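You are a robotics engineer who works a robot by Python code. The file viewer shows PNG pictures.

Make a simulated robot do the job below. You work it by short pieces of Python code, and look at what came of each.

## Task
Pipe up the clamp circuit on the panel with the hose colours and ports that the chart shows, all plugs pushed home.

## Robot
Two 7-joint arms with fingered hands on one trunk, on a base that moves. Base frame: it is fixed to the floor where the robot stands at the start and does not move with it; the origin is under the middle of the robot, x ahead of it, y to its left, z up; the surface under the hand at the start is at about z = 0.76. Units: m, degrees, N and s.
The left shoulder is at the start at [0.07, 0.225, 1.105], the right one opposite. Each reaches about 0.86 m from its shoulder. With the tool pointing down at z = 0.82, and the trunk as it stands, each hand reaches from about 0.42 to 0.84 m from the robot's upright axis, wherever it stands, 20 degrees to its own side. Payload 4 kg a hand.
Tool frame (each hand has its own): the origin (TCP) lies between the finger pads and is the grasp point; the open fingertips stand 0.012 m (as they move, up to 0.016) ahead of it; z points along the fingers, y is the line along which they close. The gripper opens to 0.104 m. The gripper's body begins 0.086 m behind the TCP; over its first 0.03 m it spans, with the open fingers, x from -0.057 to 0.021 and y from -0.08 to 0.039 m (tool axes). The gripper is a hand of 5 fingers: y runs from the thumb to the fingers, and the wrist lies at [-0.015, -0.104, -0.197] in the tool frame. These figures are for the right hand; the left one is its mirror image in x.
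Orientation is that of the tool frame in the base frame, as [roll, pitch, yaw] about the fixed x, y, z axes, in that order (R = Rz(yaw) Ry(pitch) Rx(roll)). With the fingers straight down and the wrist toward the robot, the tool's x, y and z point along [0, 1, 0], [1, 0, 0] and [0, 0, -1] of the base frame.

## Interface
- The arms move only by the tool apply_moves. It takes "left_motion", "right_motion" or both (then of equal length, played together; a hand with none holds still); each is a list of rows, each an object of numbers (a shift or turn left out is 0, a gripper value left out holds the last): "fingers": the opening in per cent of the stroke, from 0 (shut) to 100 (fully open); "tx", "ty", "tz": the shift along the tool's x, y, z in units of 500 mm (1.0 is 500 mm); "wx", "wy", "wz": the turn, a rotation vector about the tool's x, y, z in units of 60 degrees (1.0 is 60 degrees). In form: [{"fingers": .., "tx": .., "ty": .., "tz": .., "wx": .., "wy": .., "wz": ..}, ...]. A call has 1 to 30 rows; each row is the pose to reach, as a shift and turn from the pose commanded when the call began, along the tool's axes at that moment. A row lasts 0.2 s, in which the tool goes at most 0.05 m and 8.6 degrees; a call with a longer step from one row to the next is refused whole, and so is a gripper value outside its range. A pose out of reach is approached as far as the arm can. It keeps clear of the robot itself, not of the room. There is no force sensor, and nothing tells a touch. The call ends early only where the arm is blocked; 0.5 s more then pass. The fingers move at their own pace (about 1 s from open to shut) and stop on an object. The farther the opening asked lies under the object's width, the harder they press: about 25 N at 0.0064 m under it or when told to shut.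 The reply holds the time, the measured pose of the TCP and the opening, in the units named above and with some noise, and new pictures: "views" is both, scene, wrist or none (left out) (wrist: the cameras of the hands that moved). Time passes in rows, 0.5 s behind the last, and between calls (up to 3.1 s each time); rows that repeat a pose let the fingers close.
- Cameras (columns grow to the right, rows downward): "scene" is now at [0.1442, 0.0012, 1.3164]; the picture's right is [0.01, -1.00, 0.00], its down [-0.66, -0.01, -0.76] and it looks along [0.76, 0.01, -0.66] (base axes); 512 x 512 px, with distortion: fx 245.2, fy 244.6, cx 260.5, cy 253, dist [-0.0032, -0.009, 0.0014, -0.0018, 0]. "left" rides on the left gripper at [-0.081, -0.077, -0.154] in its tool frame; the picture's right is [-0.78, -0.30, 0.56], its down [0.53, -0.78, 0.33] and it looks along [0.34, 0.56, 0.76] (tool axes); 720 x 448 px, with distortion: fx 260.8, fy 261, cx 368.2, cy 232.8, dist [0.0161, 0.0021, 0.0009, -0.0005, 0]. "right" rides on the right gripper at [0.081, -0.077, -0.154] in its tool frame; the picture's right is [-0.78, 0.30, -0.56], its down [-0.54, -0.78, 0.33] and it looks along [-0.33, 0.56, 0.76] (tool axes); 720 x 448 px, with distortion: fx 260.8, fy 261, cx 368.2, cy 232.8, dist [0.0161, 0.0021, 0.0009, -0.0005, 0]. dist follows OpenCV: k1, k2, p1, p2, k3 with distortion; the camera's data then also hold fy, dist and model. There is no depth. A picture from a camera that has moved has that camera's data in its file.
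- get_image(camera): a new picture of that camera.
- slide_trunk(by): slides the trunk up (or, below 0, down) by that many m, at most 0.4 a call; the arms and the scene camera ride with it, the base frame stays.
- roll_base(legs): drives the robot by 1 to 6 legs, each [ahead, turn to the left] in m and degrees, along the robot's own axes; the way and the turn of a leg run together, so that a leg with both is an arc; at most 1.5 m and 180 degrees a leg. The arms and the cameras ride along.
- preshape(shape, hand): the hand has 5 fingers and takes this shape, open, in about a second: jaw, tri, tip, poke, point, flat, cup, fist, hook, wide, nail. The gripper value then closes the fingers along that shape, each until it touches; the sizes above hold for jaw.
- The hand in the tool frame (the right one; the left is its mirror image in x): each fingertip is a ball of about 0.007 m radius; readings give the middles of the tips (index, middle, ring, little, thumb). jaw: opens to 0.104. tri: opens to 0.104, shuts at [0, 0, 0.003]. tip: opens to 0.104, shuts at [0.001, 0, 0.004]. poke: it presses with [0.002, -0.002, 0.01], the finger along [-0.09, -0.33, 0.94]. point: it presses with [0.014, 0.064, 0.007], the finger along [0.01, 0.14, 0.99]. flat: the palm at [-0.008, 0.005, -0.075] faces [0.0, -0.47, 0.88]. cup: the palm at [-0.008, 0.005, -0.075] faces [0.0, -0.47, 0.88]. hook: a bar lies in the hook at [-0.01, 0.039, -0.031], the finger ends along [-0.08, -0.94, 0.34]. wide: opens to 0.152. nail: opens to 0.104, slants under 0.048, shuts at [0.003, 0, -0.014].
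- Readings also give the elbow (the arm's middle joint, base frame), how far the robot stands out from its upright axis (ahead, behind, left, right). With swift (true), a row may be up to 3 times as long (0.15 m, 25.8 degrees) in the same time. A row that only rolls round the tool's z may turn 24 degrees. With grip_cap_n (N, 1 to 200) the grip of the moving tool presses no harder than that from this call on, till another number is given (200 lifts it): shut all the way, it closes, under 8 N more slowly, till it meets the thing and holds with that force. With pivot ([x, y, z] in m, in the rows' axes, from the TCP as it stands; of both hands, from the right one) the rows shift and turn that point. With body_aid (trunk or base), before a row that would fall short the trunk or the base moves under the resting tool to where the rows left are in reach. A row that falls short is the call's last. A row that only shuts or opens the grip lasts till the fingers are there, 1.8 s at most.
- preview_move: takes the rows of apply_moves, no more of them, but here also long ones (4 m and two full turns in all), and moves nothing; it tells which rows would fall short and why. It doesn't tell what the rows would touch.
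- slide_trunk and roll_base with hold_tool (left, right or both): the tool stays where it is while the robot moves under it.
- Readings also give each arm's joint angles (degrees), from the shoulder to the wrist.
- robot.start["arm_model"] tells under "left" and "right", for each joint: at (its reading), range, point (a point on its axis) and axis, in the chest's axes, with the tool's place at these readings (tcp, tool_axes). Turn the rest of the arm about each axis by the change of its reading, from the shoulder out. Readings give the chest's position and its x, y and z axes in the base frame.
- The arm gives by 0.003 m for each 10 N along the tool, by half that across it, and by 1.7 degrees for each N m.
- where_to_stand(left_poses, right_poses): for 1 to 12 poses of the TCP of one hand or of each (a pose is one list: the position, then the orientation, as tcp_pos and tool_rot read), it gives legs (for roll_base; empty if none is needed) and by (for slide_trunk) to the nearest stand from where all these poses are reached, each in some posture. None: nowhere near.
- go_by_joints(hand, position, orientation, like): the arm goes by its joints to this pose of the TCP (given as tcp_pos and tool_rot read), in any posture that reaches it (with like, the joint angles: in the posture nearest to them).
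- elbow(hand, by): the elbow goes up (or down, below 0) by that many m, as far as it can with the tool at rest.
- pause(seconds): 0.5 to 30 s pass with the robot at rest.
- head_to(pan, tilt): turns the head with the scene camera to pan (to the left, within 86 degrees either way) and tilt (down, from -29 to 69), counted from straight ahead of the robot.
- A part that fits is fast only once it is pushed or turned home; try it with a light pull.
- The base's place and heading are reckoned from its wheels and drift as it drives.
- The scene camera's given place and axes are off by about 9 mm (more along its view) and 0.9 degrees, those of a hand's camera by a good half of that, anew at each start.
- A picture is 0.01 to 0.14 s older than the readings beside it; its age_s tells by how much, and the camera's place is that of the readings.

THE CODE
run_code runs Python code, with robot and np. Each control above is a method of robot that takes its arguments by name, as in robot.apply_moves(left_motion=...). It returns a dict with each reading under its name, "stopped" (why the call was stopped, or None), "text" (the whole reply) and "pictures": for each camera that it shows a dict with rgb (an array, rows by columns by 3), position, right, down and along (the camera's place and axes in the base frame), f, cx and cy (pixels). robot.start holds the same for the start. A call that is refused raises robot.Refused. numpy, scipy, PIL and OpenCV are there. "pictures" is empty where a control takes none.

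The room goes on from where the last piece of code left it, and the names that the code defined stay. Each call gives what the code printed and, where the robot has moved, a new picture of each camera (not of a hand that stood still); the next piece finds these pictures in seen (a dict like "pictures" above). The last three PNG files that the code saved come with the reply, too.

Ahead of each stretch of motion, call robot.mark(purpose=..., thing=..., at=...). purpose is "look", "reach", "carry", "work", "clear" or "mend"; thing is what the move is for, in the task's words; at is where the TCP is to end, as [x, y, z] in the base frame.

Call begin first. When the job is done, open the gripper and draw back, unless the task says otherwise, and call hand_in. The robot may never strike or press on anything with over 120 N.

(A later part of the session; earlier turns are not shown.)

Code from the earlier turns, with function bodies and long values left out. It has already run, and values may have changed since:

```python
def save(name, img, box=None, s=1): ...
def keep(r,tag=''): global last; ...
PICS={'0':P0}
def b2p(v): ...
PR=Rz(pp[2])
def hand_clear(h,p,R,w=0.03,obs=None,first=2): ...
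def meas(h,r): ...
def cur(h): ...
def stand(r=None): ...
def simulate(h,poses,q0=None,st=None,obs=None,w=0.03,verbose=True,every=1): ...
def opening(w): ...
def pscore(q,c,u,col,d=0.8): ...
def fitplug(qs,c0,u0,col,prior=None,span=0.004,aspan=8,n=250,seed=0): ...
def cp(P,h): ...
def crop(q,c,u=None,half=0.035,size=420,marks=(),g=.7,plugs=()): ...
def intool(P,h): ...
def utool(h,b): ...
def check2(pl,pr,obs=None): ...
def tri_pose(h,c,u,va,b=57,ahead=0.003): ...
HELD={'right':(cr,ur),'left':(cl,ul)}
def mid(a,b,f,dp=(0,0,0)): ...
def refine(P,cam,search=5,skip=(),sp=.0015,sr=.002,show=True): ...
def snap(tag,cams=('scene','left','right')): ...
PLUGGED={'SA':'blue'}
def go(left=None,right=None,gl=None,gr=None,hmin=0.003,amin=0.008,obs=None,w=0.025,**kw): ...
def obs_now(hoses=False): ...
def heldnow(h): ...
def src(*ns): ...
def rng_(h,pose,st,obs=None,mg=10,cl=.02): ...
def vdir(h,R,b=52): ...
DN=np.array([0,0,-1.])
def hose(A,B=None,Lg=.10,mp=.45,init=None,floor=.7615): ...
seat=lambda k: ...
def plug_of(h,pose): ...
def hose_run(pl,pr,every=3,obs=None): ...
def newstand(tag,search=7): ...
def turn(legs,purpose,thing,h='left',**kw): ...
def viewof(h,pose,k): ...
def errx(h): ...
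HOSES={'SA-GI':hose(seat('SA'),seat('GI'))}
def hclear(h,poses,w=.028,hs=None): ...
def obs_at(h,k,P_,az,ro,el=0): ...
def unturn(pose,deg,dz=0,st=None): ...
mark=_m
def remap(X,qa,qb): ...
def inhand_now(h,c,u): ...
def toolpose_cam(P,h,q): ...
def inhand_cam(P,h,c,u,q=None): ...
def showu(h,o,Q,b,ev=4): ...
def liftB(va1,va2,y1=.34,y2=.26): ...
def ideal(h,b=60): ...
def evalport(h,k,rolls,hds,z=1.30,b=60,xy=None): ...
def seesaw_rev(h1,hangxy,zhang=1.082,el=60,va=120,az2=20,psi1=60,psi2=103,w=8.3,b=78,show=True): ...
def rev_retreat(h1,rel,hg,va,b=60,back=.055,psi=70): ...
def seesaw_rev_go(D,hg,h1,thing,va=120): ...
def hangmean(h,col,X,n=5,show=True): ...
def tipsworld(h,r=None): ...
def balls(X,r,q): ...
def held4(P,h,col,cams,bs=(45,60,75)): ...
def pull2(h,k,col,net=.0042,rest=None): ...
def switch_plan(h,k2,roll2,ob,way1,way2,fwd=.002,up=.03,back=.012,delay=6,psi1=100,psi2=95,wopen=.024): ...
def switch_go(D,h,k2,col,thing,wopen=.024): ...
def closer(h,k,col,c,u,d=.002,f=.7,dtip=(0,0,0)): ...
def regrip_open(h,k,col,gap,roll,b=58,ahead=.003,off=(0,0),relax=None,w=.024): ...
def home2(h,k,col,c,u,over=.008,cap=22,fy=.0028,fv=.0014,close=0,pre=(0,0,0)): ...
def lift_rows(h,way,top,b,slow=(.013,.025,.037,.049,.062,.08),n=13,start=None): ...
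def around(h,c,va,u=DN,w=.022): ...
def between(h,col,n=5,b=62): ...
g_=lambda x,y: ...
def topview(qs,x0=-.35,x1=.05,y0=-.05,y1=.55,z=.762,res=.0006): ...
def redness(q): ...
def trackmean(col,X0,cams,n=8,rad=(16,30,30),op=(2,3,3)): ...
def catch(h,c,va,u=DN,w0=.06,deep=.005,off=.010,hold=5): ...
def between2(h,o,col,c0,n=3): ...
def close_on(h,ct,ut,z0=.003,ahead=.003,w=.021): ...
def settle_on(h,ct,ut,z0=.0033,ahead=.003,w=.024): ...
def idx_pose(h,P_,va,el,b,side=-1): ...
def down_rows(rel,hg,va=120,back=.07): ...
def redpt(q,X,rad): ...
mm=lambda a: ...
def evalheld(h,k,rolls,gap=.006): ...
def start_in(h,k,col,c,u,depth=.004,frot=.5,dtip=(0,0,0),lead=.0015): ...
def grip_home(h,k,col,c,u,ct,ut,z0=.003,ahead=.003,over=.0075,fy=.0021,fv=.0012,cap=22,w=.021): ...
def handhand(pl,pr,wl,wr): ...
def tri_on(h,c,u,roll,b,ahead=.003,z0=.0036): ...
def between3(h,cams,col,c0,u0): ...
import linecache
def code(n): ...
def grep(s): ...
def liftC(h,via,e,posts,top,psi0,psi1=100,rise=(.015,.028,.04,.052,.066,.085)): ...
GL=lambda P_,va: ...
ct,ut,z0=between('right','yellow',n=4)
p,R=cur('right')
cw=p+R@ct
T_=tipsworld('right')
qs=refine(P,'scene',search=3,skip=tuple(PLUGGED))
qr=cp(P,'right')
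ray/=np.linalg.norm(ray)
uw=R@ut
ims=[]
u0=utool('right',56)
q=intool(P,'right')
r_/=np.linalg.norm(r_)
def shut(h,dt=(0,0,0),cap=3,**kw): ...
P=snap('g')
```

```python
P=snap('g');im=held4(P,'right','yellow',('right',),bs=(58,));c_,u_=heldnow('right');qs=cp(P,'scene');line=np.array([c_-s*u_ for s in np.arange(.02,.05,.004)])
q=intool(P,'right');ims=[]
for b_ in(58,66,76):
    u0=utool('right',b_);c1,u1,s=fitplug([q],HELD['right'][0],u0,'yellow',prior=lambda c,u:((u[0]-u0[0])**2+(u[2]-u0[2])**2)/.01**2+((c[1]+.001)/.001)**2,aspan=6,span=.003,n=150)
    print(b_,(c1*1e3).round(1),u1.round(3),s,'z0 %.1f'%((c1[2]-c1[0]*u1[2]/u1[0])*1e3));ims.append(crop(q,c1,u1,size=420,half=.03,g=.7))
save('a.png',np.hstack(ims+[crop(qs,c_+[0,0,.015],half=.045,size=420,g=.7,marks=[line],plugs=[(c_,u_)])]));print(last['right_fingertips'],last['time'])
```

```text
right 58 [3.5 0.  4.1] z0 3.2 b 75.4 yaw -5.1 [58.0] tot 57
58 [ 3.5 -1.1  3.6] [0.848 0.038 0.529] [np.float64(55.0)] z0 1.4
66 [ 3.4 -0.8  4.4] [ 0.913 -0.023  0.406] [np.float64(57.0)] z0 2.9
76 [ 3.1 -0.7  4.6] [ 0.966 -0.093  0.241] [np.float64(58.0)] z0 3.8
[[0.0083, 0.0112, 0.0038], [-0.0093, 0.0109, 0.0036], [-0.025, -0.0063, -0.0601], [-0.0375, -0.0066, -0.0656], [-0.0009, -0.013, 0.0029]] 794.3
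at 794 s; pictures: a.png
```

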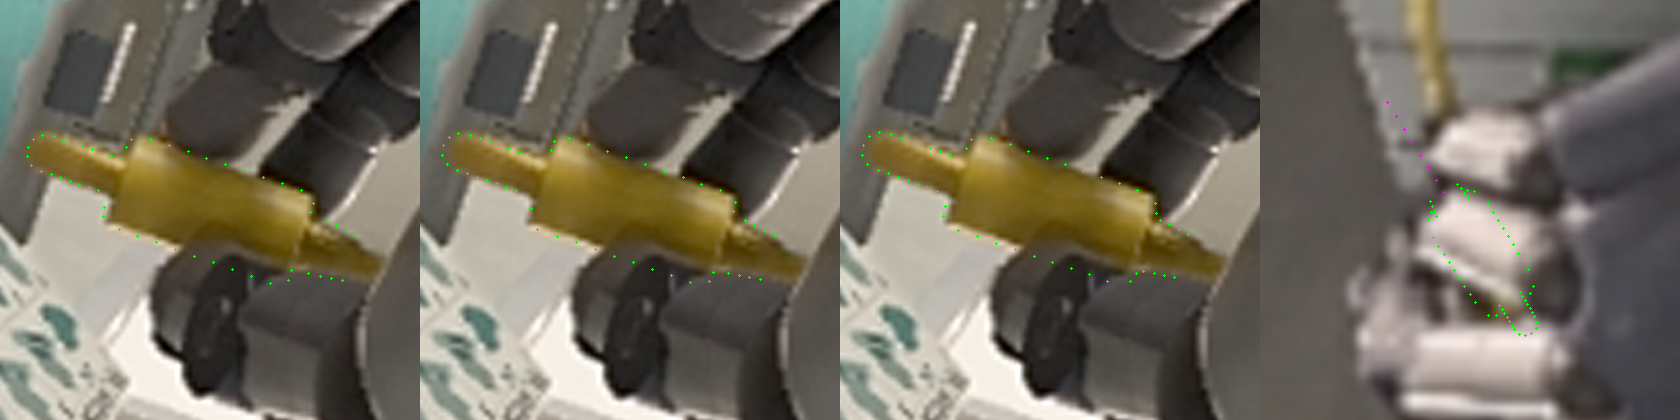

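```python
HELD['right']=(np.array([.0034,-.0009,.0041]),utool('right',63))
D,hg=seesaw_rev('left',[-.15,.05],zhang=1.115,el=33,va=100,az2=24,show=False);check2(D['left'],D['right'])
print([int(1e3*hand_clear('left',*x,.013,obs_now())[0]) for x in D['left']]);print(hclear('left',D['left']));H_=hose_run(D['left'],D['right'],5);print(hg,D['right'][-1][0],len(D['left']))
rr=rev_retreat('left',D['left'][-1],hg,122);q_=simulate('left',D['left']+rr,verbose=False)
for x,y in list(zip(q_,D['left']+rr))[len(D['left'])-1::3]: print(x[0].round(),int(x[1]),int(x[2]*1e3),int(x[3]*1e3),hclear('left',[y],.06,hs=[hose(plug_of('right',D['right'][-1]))]),hclear('left',[y],.09))
```

```text
left n 19 min mg 6 arm 133 hand 57 minq6 24 end q [  52.   58.  -74.  134. -156.   34.   10.]
right n 19 min mg 15 arm 101 hand 82 minq6 45 end q [112.  10. -48.  76. -99. 100. -27.]
sep 112
[320, 331, 348, 347, 337, 320, 303, 285, 266, 247, 228, 198, 166, 133, 105, 83, 68, 60, 57]
[495, 485, 465, 444, 423, 401, 378, 353, 325, 294, 257, 221, 186, 152, 122, 97, 75, 63, 59]
0 dist 0.432 ends 0.432 low 1.150 xmin -0.174 clear L 33 R 32 room 151 chart
5 dist 0.279 ends 0.276 low 1.209 xmin -0.270 clear L 19 R 16 room 165 cyl
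10 dist 0.141 ends 0.131 low 1.278 xmin -0.326 clear L 11 R 12 room 201 cyl
15 dist 0.307 ends 0.309 low 1.155 xmin -0.249 clear L 27 R 24 room 138 chart
18 dist 0.411 ends 0.415 low 1.118 xmin -0.183 clear L -0 R 42 room 123 chart
[-0.15   0.05   1.115] [-0.0995  0.0723  1.5333] 19
[  52.   58.  -74.  134. -156.   34.   10.] 7 132 57 [22] [28]
[  49.   61.  -71.  134. -154.   33.    6.] 10 137 55 [25] [32]
[  48.   70.  -65.  136. -127.   32.    1.] 37 178 53 [55] [55]
[ 52.  72. -62. 133. -99.  40.   1.] 65 208 68 [74] [79]
[ 61.  71. -66. 128. -78.  47.   8.] 68 226 68 [82] [100]
[ 66.  69. -70. 122. -61.  53.  17.] 62 232 73 [84] [120]
[ 67.  65. -72. 115. -48.  57.  27.] 58 228 86 [80] [125]
[ 66.  62. -73. 110. -40.  58.  35.] 57 215 97 [68] [108]
at 794 s; pictures: none, as the robot has not moved
```

```python
D,hg=seesaw_rev('left',[-.15,.05],zhang=1.112,el=30,va=100,az2=24,show=False);check2(D['left'],D['right'])
if seesaw_rev_go(D,hg,'left','yellow hose'):
    X,P=trackmean('yellow',hg,('scene','left'),n=8,rad=(14,60),op=(2,4))
    save('a.png',np.hstack([crop(cp(P,'scene'),X,DN,half=.05,size=420),crop(cp(P,'left'),X,DN,half=.05,size=420),held4(snap('g',cams=('right','scene')),'right','yellow',('right',),bs=(60,))[:, :, :].repeat(1,0) if 0 else crop(cp(snap('g',cams=('right',)),'right'),*heldnow('right'),size=420)]))
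```

```text
left n 19 min mg 7 arm 136 hand 55 minq6 25 end q [  59.   59.  -82.  134. -156.   33.   15.]
right n 19 min mg 15 arm 101 hand 82 minq6 45 end q [112.  10. -48.  77. -99. 100. -27.]
sep 112
left at [-0.1581  0.033   1.1243] err [ 1.  -0.5  0. ] [-0.1 -0.  -0.1] q [  62.   59.  -84.  133. -157.   32.   17.] psi 85 arm 136 chart w 0.0068 z 1.302 t 798.6
right at [-0.0995  0.0723  1.5303] err [-0.1 -0.4 -0.5] [-0.2  0.2  0. ] q [117.  14. -58.  77. -90.  92. -27.] psi 76 arm 322 chart w 0.0063 z 1.302 t 798.6
widths 0.0068 [[0.0083, 0.0112, 0.0038], [-0.0088, 0.0115, 0.0051], [-0.0015, -0.0125, 0.0028]]
left at [-0.1809  0.0992  1.1168] err [ 0.7 -0.8 -0.2] [0.  0.1 0. ] q [ 74.  63. -84. 110. -35.  55.  30.] psi 89 arm 215 panel w 0.0949 z 1.304 t 804.4
scene 8 [[235.0, 235.0, 235.0, 235.0, 235.0, 235.0, 235.0, 235.0], [288.0, 288.0, 288.0, 288.0, 288.0, 288.0, 288.0, 288.0]]
left 8 [[388.0, 388.0, 388.0, 388.0, 388.0, 388.0, 388.0, 388.0], [298.0, 298.0, 298.0, 298.0, 299.0, 299.0, 298.0, 298.0]]
Traceback (most recent call last):
  File "code404", line 3, in <module>
    X,P=trackmean('yellow',hg,('scene','left'),n=8,rad=(14,60),op=(2,4))
        ~~~~~~~~~^^^^^^^^^^^^^^^^^^^^^^^^^^^^^^^^^^^^^^^^^^^^^^^^^^^^^^^
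  File "code336", line 12, in trackmean
    X,e=tri(ob);print(X.round(4),e);return X,P
        ~~~^^^^
  File "code3", line 17, in tri
    o,d=ray(p,uv);M=np.eye(3)-np.outer(d,d);A+=M;b+=M@o;R.append((o,M))
        ~~~^^^^^^
TypeError: 'numpy.ndarray' object is not callable
at 806 s; pictures: scene, right, left
```

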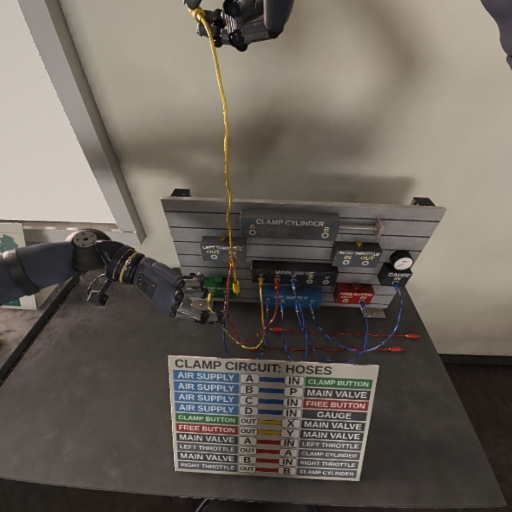

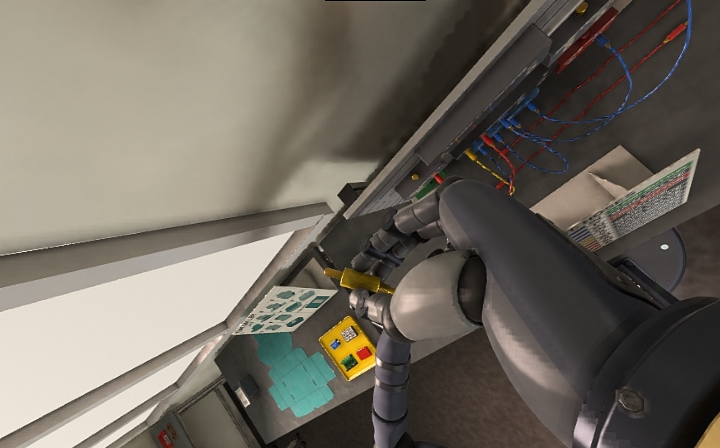

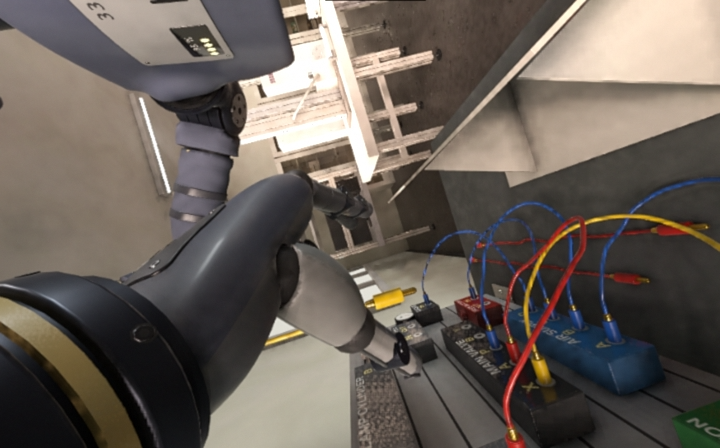

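```python
import ast
def restore():
    ks_=sorted([k for k in linecache.cache if k.startswith('code')],key=lambda s:int(s[4:]));defs={}
    for k in ks_:
        s=''.join(linecache.getlines(k))
        try: T=ast.parse(s)
        except Exception: continue
        for nd in T.body:
            if isinstance(nd,ast.FunctionDef): defs[nd.name]=(k,nd)
    bad=[n for n in defs if n in globals() and not callable(globals()[n])];return defs,bad
defs_,bad=restore();print(bad)
k_,nd=defs_['ray'];exec(compile(ast.Module([nd],[]),k_,'exec'),globals())
X,P=trackmean('yellow',hg,('scene','left'),n=4,rad=(14,60),op=(2,4))
c,u,amp=hangmean('left','yellow',X,n=3);print(c,u,amp)
P=snap('g');save('b.png',held4(P,'right','yellow',('right','scene'),bs=(50,65)))
```

```text
['ray', 'top']
scene 4 [[235.0, 235.0, 235.0, 235.0], [288.0, 288.0, 288.0, 288.0]]
left 4 [[388.0, 388.0, 388.0, 388.0], [298.0, 298.0, 298.0, 299.0]]
[-0.151   0.0496  1.1079] [0.0027, 0.0027]
scene CA CB LO RI RO MB Y FO shift [-0.1 -0.1  0.1] [ 0.02  0.02 -0.03] res 0.07
[[-149.6 -149.6 -149.6]
 [  49.3   49.3   49.4]
 [1109.8 1109.8 1109.7]
 [   0.     0.     0. ]]
[-0.1496  0.0493  1.1098] [-0.0007  0.0271 -0.9996] [0.     0.0001 0.    ]
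right 50 [0.7 1.6 8.9] z0 8.4 b 54.7 yaw 1.1 [64.0, 30.0] tot 91
right 65 [2.2 0.4 6.1] z0 5.1 b 65.3 yaw -5.0 [67.0, 24.0] tot 90
at 806 s; pictures: a.png, b.png
```

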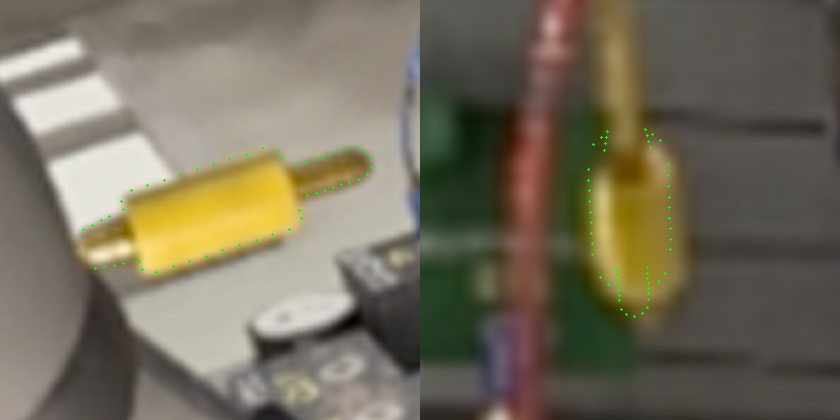

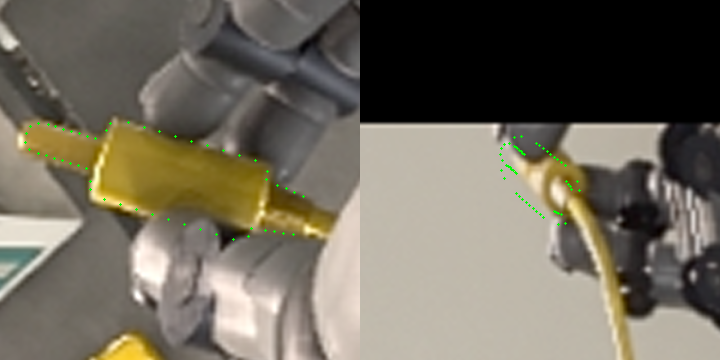

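```python
HELD['right']=(np.array([.003,-.0005,.0048]),utool('right',62))
def around(h,c,u,va,deep=.002,b=60):
    tp=tri_pose(h,c,u,va,b=b,ahead=.003);tp=(tp[0]-deep*vdir(h,tp[1],b)-.7*errx(h),tp[1]);p0=cur(h)
    fs,ws=(.12,.32,.55,.75,.92,1,1),(.07,.052,.04,.033,.028,.024,.022)
    return go(**{h:[mid(p0,tp,f) for f in fs],'g'+h[0]:[opening(w) for w in ws]},grip_cap_n=3)
mark('reach','hanging plug of the yellow hose',tri_pose('left',c,u,122)[0])
ok=around('left',c+[0,-.0005,0],u,122);ct,ut,z0=between('left','yellow',n=3,b=60)
P=snap('g');pm,Rm=meas('left',last);cw=b2p(pm)+PR.T@Rm@ct;uw=PR.T@Rm@ut;print(cw,uw,'before',c)
qs=refine(P,'scene',search=3,skip=tuple(PLUGGED));save('b.png',np.hstack([crop(qs,c+[0,0,.015],half=.045,size=640,g=.7,marks=[np.array([x-s*u for s in np.arange(.02,.07,.004)])],plugs=[(x,u)]) for x in(c,cw)]))
```

```text
left at [-0.1508  0.0501  1.1148] err [ 0.5 -0.2  0.3] [-0.   0.2  0. ] q [ 76.  53. -85. 105. -39.  52.  36.] psi 87 arm 177 panel w 0.0234 z 1.304 t 807.7
x [-2.8 -2.4 -3.1] y [2.  2.4 1.3] z0 [6.8 7.9 6. ] [67. 65. 64.]
[-0.1487  0.044   1.1084] [ 0.0023  0.0364 -0.9993] before [-0.1496  0.0493  1.1098]
scene CA CB LO RI RO MB Y FO shift [-0.1 -0.1  0.1] [ 0.02  0.02 -0.02] res 0.1
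at 808 s; pictures: scene, left, a.png, b.png
```

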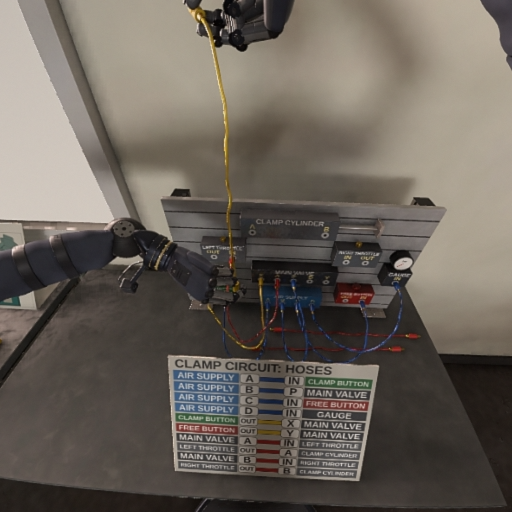

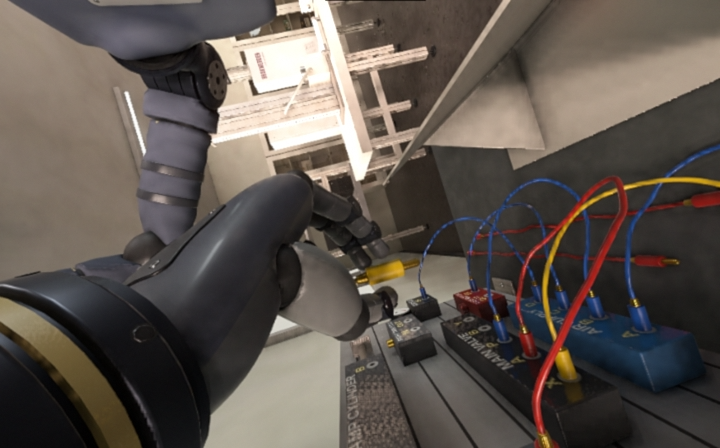

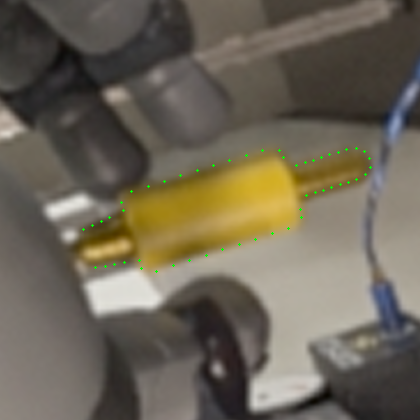

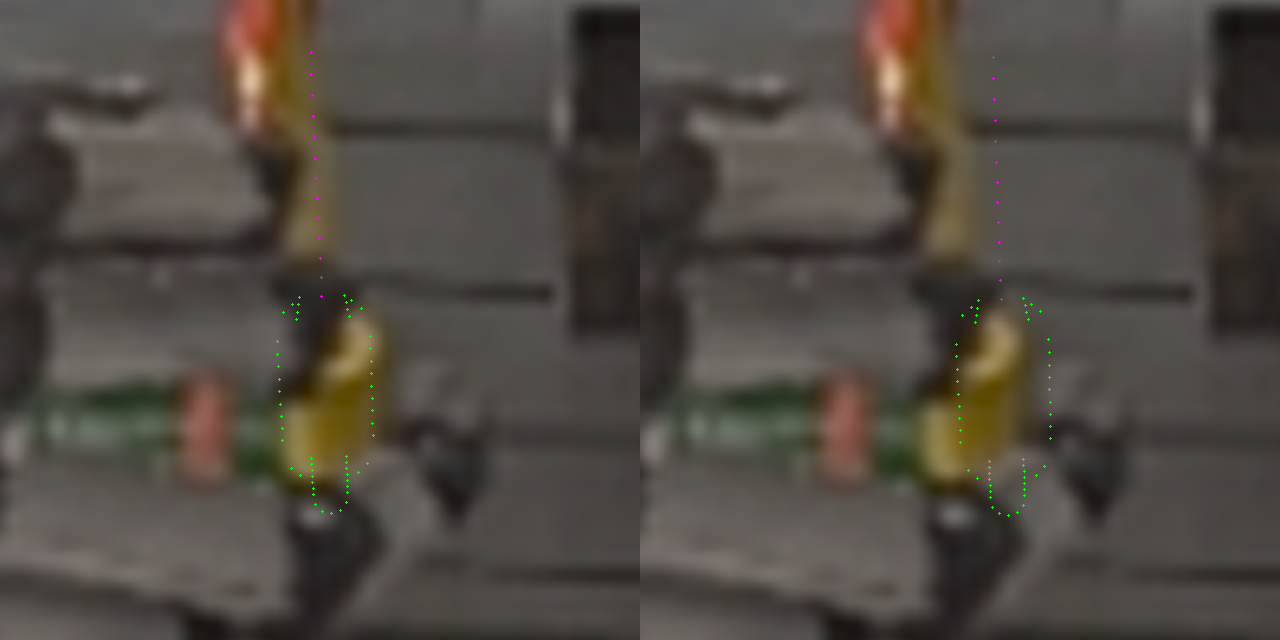

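```python
ok=shut('left',dt=(.0002,.0006,.0004));P=snap('g')
def heldfix(P,h,col,bs=(45,55,62,70)):
    q=intool(P,h);ft=np.array(last[h+'_fingertips']);ym=(ft[4,1]+(ft[0,1]+ft[1,1])/2)/2;ims=[];out={}
    for b_ in bs:
        u0=utool(h,b_);c1,u1,s=fitplug([q],np.array([0,ym,.0036])+.003*u0,u0,col,prior=lambda c,u:((u[0]-u0[0])**2+(u[2]-u0[2])**2)/.01**2+((c[1]-ym)/.0007)**2,aspan=8,span=.003,n=150)
        print(b_,(c1*1e3).round(1),'yaw %.1f'%np.degrees(np.arcsin(u1[1])),s,'z0 %.1f'%((c1[2]-c1[0]*u1[2]/u1[0])*1e3));ims.append(crop(q,c1,u1,size=360,half=.03,g=.7));out[b_]=(c1,u1)
    return out,np.hstack(ims)
o_,im=heldfix(P,'left','yellow');qs=cp(P,'scene');p,R=cur('left');c_,u_=p+R@o_[62][0],R@o_[62][1]
save('a.png',np.hstack([im,crop(qs,c_+[0,0,.015],half=.045,size=360,g=.7,marks=[np.array([c_-s*u_ for s in np.arange(.02,.05,.004)])],plugs=[(c_,u_)])]))
```

```text
left at [-0.151   0.0494  1.1148] err [ 0.8 -0.2  0.2] [ 0.   0.2 -0. ] q [ 76.  52. -85. 105. -39.  52.  36.] psi 87 arm 176 panel w 0.0098 z 1.304 t 809.2
index 22.0 middle 21.7 [[-0.0099, 0.0092, 0.0044], [0.0083, 0.0089, 0.0027], [0.0006, -0.0128, 0.0027]]
45 [-4.8 -1.6  4.2] yaw -1.8 [np.float64(55.0)] z0 -0.7
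55 [-4.5 -1.6  3.9] yaw -6.5 [np.float64(56.0)] z0 0.7
62 [-4.3 -1.6  3.8] yaw -9.5 [np.float64(54.0)] z0 1.6
70 [-4.  -1.4  4.8] yaw -12.1 [np.float64(52.0)] z0 3.3
at 809 s; pictures: scene, left, a.png
```

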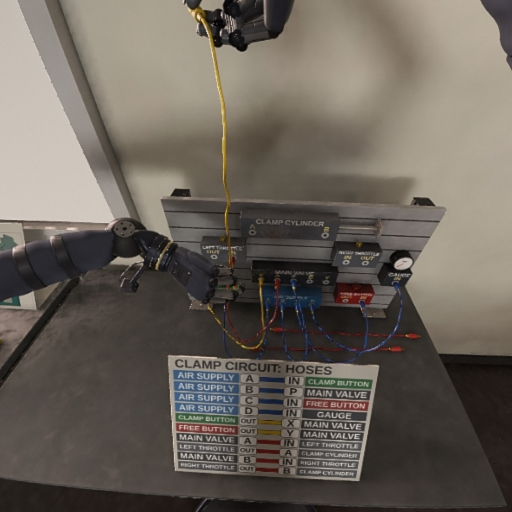

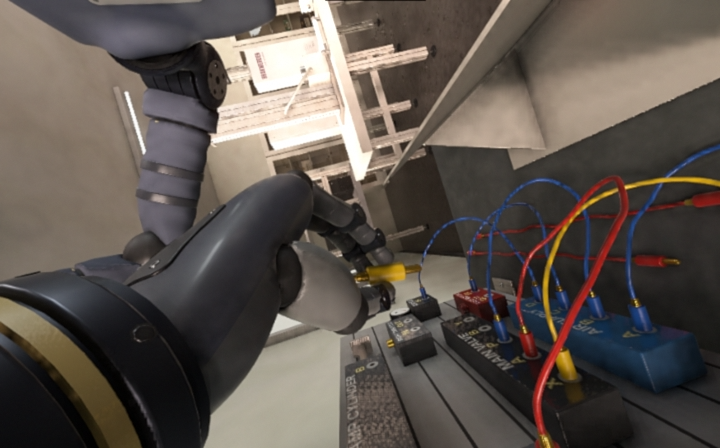

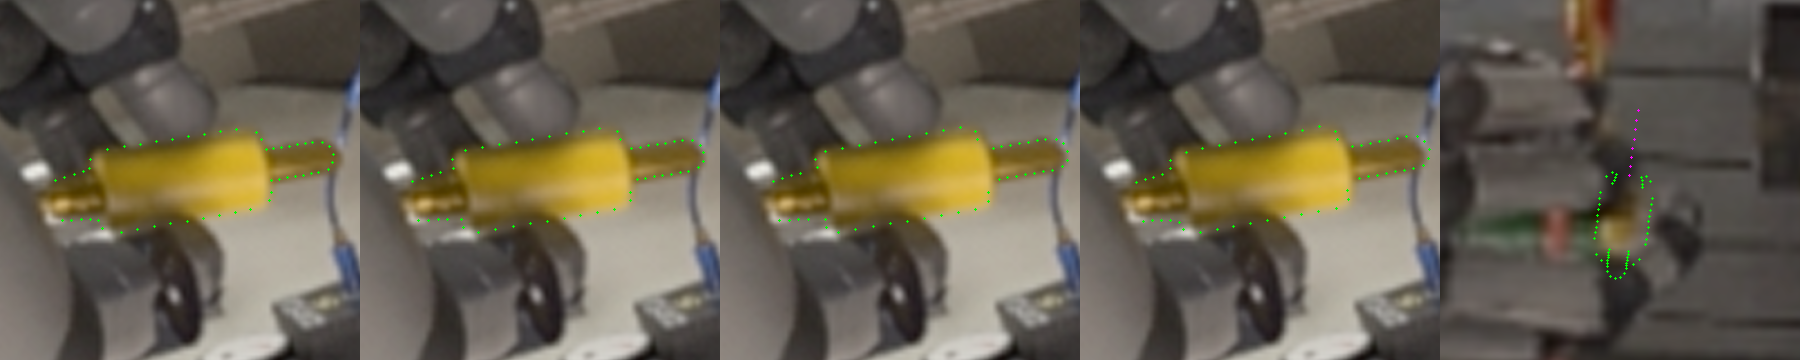

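```python
p,R=cur('left');v=vdir('left',R,60);t=(p+.0021*v,R)
mark('mend','re-seat the left grip on the yellow plug',t[0])
ok=go(left=[(p,R),mid((p,R),t,.5),t,t,t],gl=opening(.02),grip_cap_n=3)
ct,ut,z0=between('left','yellow',n=4,b=60)
P=snap('g');qs=refine(P,'scene',search=3,skip=tuple(PLUGGED));save('b.png',np.hstack([crop(qs,c+[0,0,.015],half=.045,size=640,g=.7,marks=[np.array([x-s*u for s in np.arange(.02,.07,.004)])],plugs=[(x,u)]) for x in(c,)]))
pm,Rm=meas('left',last);print((PR.T@Rm).T@(c-b2p(pm))*1e3)
```

```text
left at [-0.1522  0.0512  1.1148] err [ 1.1 -1.1  0.2] [ 0.   0.2 -0. ] q [ 76.  53. -85. 105. -39.  52.  36.] psi 88 arm 177 panel w 0.0201 z 1.304 t 811.0
x [-0.3  1.5  1.   1.7] y [3.8 2.4 2.2 2.7] z0 [ 7.8 12.  11.1 12.5] [64. 60. 59. 56.]
scene CA CB LO RI RO MB Y FO shift [-0.1 -0.1  0.1] [ 0.02  0.02 -0.03] res 0.08
[-3.7234 -0.747   3.9748]
at 811 s; pictures: scene, left, a.png, b.png
```

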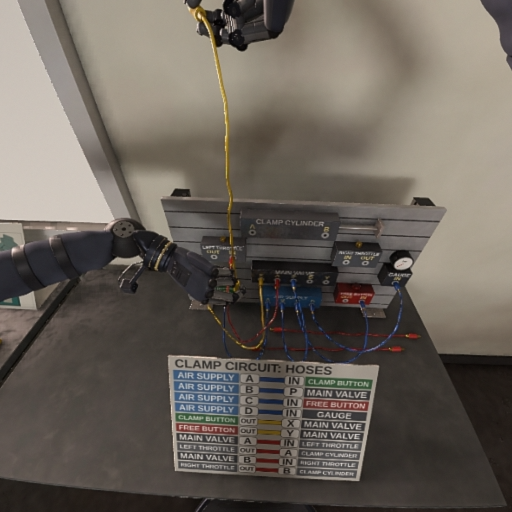

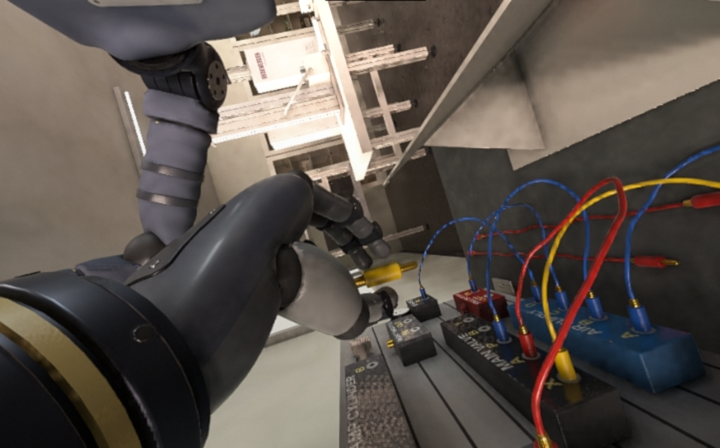

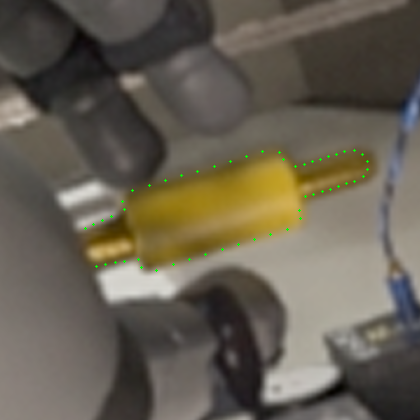

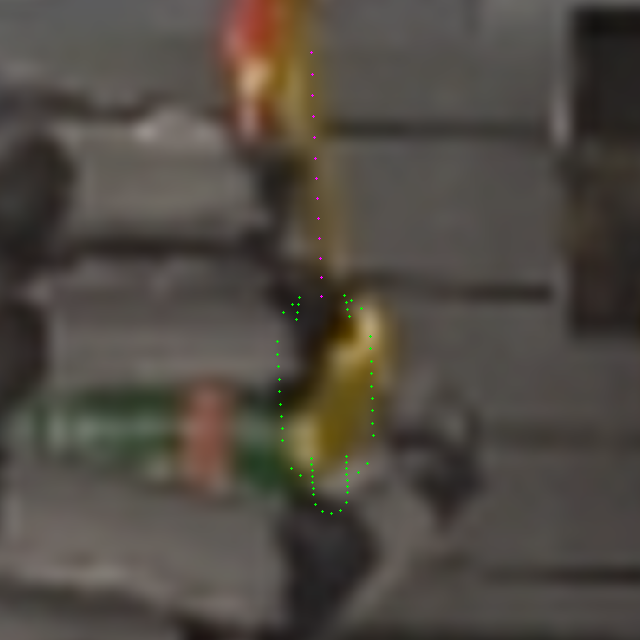

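```python
ct,ut,z0=between('left','yellow',n=6,b=60)
P=snap('g');o2,im=heldfix(P,'right','yellow',bs=(50,62,75));print(last['right_fingertips'],last['time'])
qs=refine(P,'scene',search=3,skip=tuple(PLUGGED));save('b.png',np.hstack([im,crop(qs,c+[0,0,.015],half=.045,size=360,g=.7,marks=[np.array([c-s*u for s in np.arange(.02,.07,.004)])],plugs=[(c,u)])]))
```

```text
x [1.3 1.4 1.4 1.3 1.4 1.5] y [2.5 2.4 2.5 2.4 2.5 2.5] z0 [11.8 11.8 12.1 11.6 12.  12.2] [59. 59. 61. 62. 58. 55.]
50 [ 4.7 -1.6  3.3] yaw 3.4 [np.float64(66.0)] z0 -0.6
62 [ 3.9 -1.5  2.8] yaw -1.9 [np.float64(69.0)] z0 0.7
75 [ 3.5 -1.1  4.3] yaw -6.6 [np.float64(68.0)] z0 3.3
[[0.0083, 0.0112, 0.0038], [-0.0078, 0.0105, 0.0036], [-0.025, -0.0063, -0.0601], [-0.0375, -0.0066, -0.0656], [0.0015, -0.0138, 0.0028]] 811.0
scene CA CB LO RI RO MB Y FO shift [-0.1 -0.1  0.1] [ 0.02  0.02 -0.03] res 0.07
at 811 s; pictures: a.png, b.png
```

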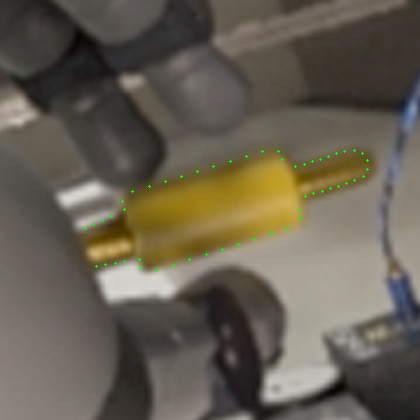

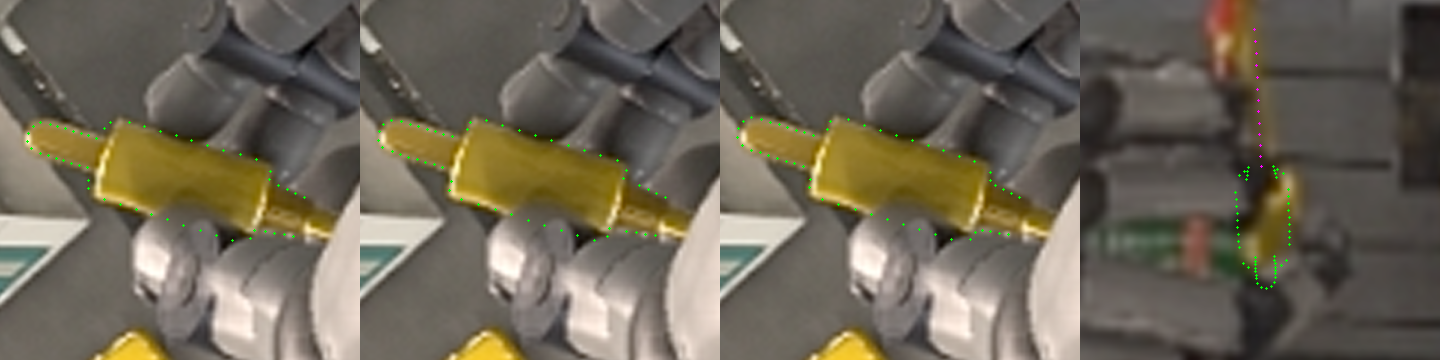

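```python
ok=shut('left',dt=(.001,.0002,.001));P=snap('g')
o_,im=heldfix(P,'left','yellow');qs=cp(P,'scene');p,R=cur('left');c_,u_=p+R@o_[62][0],R@o_[62][1]
save('a.png',np.hstack([im,crop(qs,c_+[0,0,.015],half=.045,size=360,g=.7,marks=[np.array([c_-s*u_ for s in np.arange(.02,.05,.004)])],plugs=[(c_,u_)])]))
```

```text
left at [-0.1516  0.0499  1.1152] err [ 1.8 -0.7 -0.5] [-0.   0.2 -0.1] q [ 76.  52. -85. 105. -39.  52.  36.] psi 87 arm 177 panel w 0.0043 z 1.304 t 812.9
index 23.3 middle 24.0 [[-0.0097, 0.0095, 0.0053], [0.0092, 0.0102, 0.0046], [-0.0007, -0.0138, 0.0029]]
45 [-1.6 -1.8  7.2] yaw 0.9 [np.float64(47.0)] z0 5.6
55 [-1.3 -1.8  7.1] yaw -3.0 [np.float64(48.0)] z0 6.2
62 [-0.9 -1.7  7. ] yaw -5.9 [np.float64(47.0)] z0 6.5
70 [-0.8 -1.6  7.4] yaw -9.0 [np.float64(47.0)] z0 7.1
at 813 s; pictures: scene, left, a.png
```

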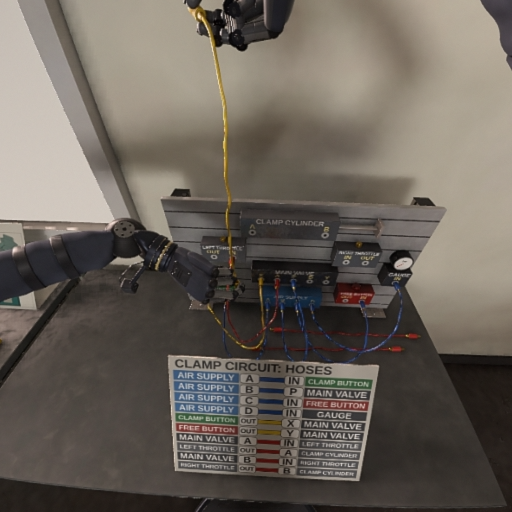

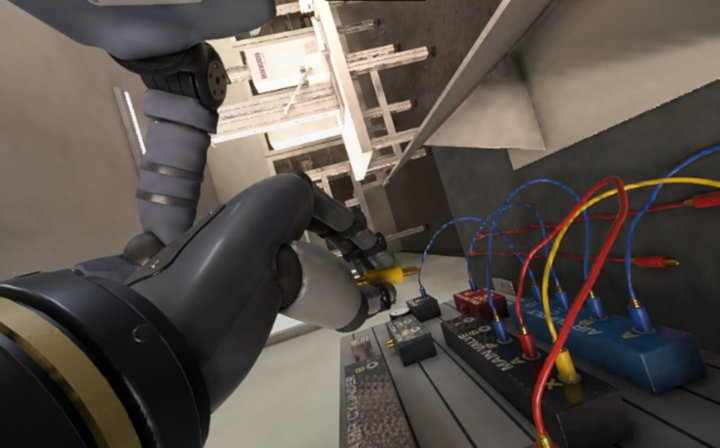

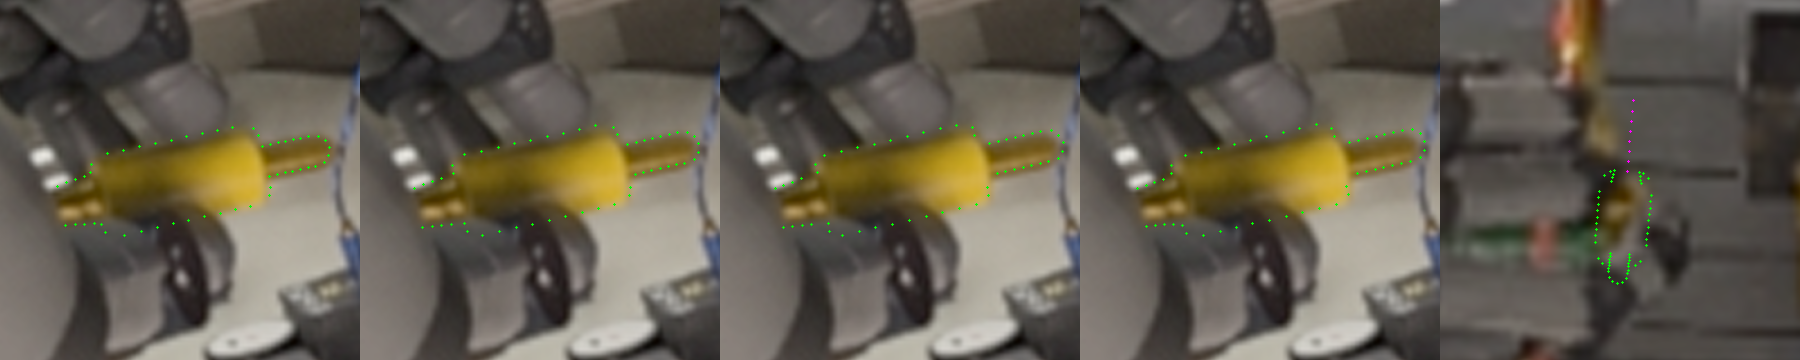

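```python
HELD['left']=(np.array([-.0016,-.0017,.0072]),utool('left',48))
for h,k in(('right','FO'),('left','FO'),('left','Y'),('right','Y')): evalport(h,k,(0,10,20,30),(-12,-20,-28),b=57)
```

```text
right FO roll 0 [(7, 14, 'pFI'), (4, 15, 'fb')] open 7 hose [18, 17] [(-12, '92..128(e80)', '92..128(e72)'), (-20, '92..128(e71)', '92..128(e61)'), (-28, '92..120(e60)', '88..108(e49)')]
right FO roll 10 [(8, 9, 'pFI'), (7, 12, 'pFI')] open 5 hose [14, 14] [(-12, '88..128(e83)', '84..128(e75)'), (-20, '84..128(e74)', '84..128(e66)'), (-28, '84..128(e65)', '80..124(e54)')]
right FO roll 20 [(8, 3, 'pFI'), (3, 7, 'pFI')] open 0 hose [11, 6] [(-12, '76..128(e85)', '76..128(e78)'), (-20, '76..128(e77)', '72..128(e68)'), (-28, '72..128(e67)', '68..128(e57)')]
right FO roll 30 [(8, -1, 'pFI'), (3, 0, 'pFI')] open -4 hose [3, -1] [(-12, '64..128(e86)', '60..128(e79)'), (-20, '60..128(e78)', '60..128(e69)'), (-28, '60..128(e68)', '56..128(e58)')]
left FO roll 0 [(22, 14, 'ga'), (4, 15, 'fb')] open 10 hose [21, 20] [(-12, 'X', 'X'), (-20, 'X', 'X'), (-28, 'X', 'X')]
left FO roll 10 [(4, 15, 'fb'), (22, 16, 'rt')] open 15 hose [25, 26] [(-12, 'X', 'X'), (-20, 'X', 'X'), (-28, '68..100(e35)', '-(e21)')]
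left FO roll 20 [(22, 14, 'rt'), (4, 15, 'fb')] open 18 hose [27, 31] [(-12, 'X', 'X'), (-20, '-(e35)', '-(e19)'), (-28, '64..128(e52)', '64..128(e44)')]
left FO roll 30 [(22, 14, 'rt'), (4, 15, 'fb')] open 20 hose [29, 33] [(-12, '-(e34)', '-(e12)'), (-20, '60..116(e51)', '60..112(e42)'), (-28, '64..128(e63)', '64..128(e57)')]
left Y roll 0 [(22, 14, 'cyl'), (4, 15, 'mv')] open 45 hose [53, 54] [(-12, '-(e38)', '-(e23)'), (-20, '108..116(e54)', '100..112(e46)'), (-28, '112..132(e66)', '108..132(e60)')]
left Y roll 10 [(22, 14, 'cyl'), (4, 15, 'mv')] open 38 hose [47, 47] [(-12, '-(e53)', '-(e44)'), (-20, '92..136(e65)', '84..132(e58)'), (-28, '100..132(e75)', '96..132(e70)')]
left Y roll 20 [(22, 14, 'cyl'), (4, 15, 'mv')] open 32 hose [41, 42] [(-12, '68..120(e64)', '64..116(e56)'), (-20, '80..136(e74)', '68..136(e68)'), (-28, '84..132(e84)', '80..132(e78)')]
left Y roll 30 [(22, 14, 'cyl'), (4, 15, 'mv')] open 26 hose [35, 36] [(-12, '60..136(e73)', '60..136(e66)'), (-20, '60..136(e82)', '60..136(e77)'), (-28, '68..132(e91)', '60..132(e86)')]
right Y roll 0 [(22, 14, 'cyl'), (4, 15, 'mv')] open 51 hose [60, 60] [(-12, '80..132(e85)', '84..132(e77)'), (-20, '20..128(e76)', '84..124(e67)'), (-28, '84..96(e66)', '-(e56)')]
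right Y roll 10 [(22, 14, 'cyl'), (4, 15, 'mv')] open 56 hose [64, 65] [(-12, '76..132(e89)', '76..132(e81)'), (-20, '76..136(e80)', '76..136(e72)'), (-28, '76..116(e71)', '72..100(e61)')]
right Y roll 20 [(22, 14, 'cyl'), (4, 15, 'mv')] open 61 hose [69, 70] [(-12, '68..132(e92)', '68..132(e84)'), (-20, '68..136(e83)', '64..136(e75)'), (-28, '64..128(e74)', '64..120(e65)')]
right Y roll 30 [(22, 14, 'cyl'), (4, 15, 'mv')] open 64 hose [71, 74] [(-12, '56..132(e94)', '56..132(e86)'), (-20, '56..136(e85)', '56..136(e77)'), (-28, '56..136(e76)', '52..132(e67)')]
at 813 s; pictures: none, as the robot has not moved
```

```python
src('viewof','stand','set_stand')
def show_obs2(h,k,cands,st,hs=None):
    hs=hs or list(HOSES.values())
    for P_,az,ro,el in cands:
        ps=obs_at(h,k,P_,az,ro,el);d,e,g_,uv=viewof(h,ps,k);hc=hand_clear(h,*ps,.024,obs_now(),first=0)
        print(h,k,P_,az,ro,el,'d %.2f elev %.0f graze %.0f'%(d,e,g_),uv.round(),'hand %.0f %s hose %d'%(hc[0]*1e3,hc[1],hclear(h,[ps],.024,hs=hs)[0]),rng_(h,ps,st))
st20=(*stand()[:2],-20,1.30)
show_obs2('right','Y',[([-.115,.175,.04],29,52,0),([-.115,.175,.06],29,55,0),([-.115,.16,.06],27,58,0),([-.115,.15,.05],25,58,0)],st20)
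show_obs2('left','FO',[([-.115,.175,.12],27,60,0),([-.12,.155,.12],27,62,0),([-.12,.155,.14],27,65,-10),([-.12,.13,.13],22,65,-10),([-.13,.13,.15],22,65,-20)],st20)
for k,v in HOSES.items(): print(k,v[::4].round(3).tolist())
```

```text
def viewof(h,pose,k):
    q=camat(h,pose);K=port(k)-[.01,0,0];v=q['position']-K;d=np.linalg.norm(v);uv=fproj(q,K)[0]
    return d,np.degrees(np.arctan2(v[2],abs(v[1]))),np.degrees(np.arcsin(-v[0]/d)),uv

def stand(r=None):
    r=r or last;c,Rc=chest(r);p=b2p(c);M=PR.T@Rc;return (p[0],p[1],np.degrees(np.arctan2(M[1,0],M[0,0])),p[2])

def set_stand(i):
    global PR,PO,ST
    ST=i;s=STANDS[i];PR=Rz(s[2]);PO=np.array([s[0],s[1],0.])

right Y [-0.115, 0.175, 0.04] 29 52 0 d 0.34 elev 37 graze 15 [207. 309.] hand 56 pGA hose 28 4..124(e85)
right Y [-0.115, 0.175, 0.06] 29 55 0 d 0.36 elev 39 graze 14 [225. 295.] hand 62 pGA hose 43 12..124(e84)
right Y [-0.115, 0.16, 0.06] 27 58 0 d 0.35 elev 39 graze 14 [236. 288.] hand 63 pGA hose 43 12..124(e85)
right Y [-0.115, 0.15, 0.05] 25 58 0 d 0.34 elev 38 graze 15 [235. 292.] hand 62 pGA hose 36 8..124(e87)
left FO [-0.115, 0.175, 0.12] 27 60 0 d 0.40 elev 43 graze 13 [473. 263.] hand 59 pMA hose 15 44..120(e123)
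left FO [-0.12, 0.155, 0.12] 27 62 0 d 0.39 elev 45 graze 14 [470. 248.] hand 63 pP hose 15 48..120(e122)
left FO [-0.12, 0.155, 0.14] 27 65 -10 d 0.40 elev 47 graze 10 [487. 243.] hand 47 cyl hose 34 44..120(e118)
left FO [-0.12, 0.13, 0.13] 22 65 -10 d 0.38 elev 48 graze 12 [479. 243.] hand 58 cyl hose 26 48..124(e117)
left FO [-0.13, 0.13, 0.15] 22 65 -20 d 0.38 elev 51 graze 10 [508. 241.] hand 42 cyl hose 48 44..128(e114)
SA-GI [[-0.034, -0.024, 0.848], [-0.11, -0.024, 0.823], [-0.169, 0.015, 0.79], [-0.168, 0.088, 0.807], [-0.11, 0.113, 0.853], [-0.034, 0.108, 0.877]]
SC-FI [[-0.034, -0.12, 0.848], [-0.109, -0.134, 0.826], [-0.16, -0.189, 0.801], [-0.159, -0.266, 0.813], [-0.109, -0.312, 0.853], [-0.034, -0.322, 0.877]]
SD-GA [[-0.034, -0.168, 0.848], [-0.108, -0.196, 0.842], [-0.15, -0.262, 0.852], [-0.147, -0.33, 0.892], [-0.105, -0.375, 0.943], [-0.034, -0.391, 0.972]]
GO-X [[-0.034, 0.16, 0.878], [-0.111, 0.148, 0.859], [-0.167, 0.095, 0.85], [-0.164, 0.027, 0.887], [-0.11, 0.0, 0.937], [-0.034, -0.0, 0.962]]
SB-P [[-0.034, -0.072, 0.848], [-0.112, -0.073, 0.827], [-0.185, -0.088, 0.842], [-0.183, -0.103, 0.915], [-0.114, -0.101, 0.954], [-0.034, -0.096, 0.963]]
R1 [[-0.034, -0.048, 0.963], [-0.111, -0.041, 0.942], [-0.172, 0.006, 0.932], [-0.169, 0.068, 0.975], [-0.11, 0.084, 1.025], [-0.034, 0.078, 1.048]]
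at 813 s; pictures: none, as the robot has not moved
```

```python
PLUGGED['Y']='yellow';evalport('right','FO',(0,8,14),(-20,),b=57);PLUGGED.pop('Y')
for f in(0,.25,.5,.75,1):
    ps=unturn(cur('left'),22.1*f);print(ps[0].round(3),hand_clear('left',*ps,.013,obs_now(),first=0),hclear('left',[ps],.013))
turn([[0,-22]],'carry','yellow hose to main valve Y and free button OUT')
P=newstand('s8');print(last['left_fingertips'],last['right_fingertips'])
o_,im=heldfix(P,'left','yellow',bs=(38,48,58));o2,im2=heldfix(P,'right','yellow',bs=(50,62));save('a.png',np.hstack([im,im2]))
```

```text
right FO roll 0 [(7, 14, 'pFI'), (4, 15, 'fb')] open 7 hose [18, 17] [(-20, '92..128(e71)', '92..128(e61)')]
right FO roll 8 [(8, 11, 'pFI'), (7, 12, 'pFI')] open 5 hose [15, 14] [(-20, '88..128(e74)', '84..128(e65)')]
right FO roll 14 [(8, 7, 'pFI'), (7, 12, 'pFI')] open 4 hose [14, 10] [(-20, '80..128(e75)', '80..128(e67)')]
[-0.152  0.05   1.115] (np.float64(0.1090304798538211), 'chart', np.int64(3)) [86]
[-0.147  0.004  1.115] (np.float64(0.11226471122178744), 'chart', np.int64(3)) [101]
[-0.147 -0.042  1.115] (np.float64(0.10139180901700395), 'cyl', np.int64(19)) [110]
[-0.152 -0.088  1.115] (np.float64(0.07632652160350395), 'cyl', np.int64(20)) [81]
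[-0.16  -0.133  1.115] (np.float64(0.060965950770080886), 'cyl', np.int64(20)) [73]
None [0.0888, 0.0821, -35.0] 0.0044 0.009 815.1
s8 scene 5; s8 left 1; s8 right 7; ba med 0.21 out 2/810 Z0 0.8478 stand [ 0.6972 -0.0602] -14.81 tips [ 1.6  0.1 -2.4  0.2 -1.9 -0.1  0.8  0.8]
  scene [-1.4 -0.8 -0.3] [-0.71  0.27 -0.89]
  left [-6.   4.   1.8] [-0.71  0.1  -0.51]
  right [0.1 0.5 5.1] [-0.31  0.13  0.38]
stand [ -0.625  -0.019 -20.036   1.304]
[[-0.0097, 0.0095, 0.0053], [0.0092, 0.0102, 0.0046], [0.0258, -0.0061, -0.0611], [0.037, -0.0066, -0.0659], [0.001, -0.0141, 0.0027]] [[0.0083, 0.0112, 0.0038], [-0.0078, 0.0105, 0.0036], [-0.025, -0.0063, -0.0601], [-0.0375, -0.0066, -0.0656], [0.0001, -0.0139, 0.0027]]
38 [-1.3 -2.   6.7] yaw 2.9 [np.float64(43.0)] z0 4.9
48 [-1.3 -1.9  6.9] yaw -1.6 [np.float64(44.0)] z0 5.6
58 [-0.7 -1.8  7.1] yaw -4.9 [np.float64(44.0)] z0 6.7
50 [ 4.  -1.6  3.7] yaw 2.0 [np.float64(61.0)] z0 0.3
62 [ 3.7 -1.6  3.2] yaw -2.9 [np.float64(64.0)] z0 1.2
at 815 s; pictures: scene, right, left, a.png
```

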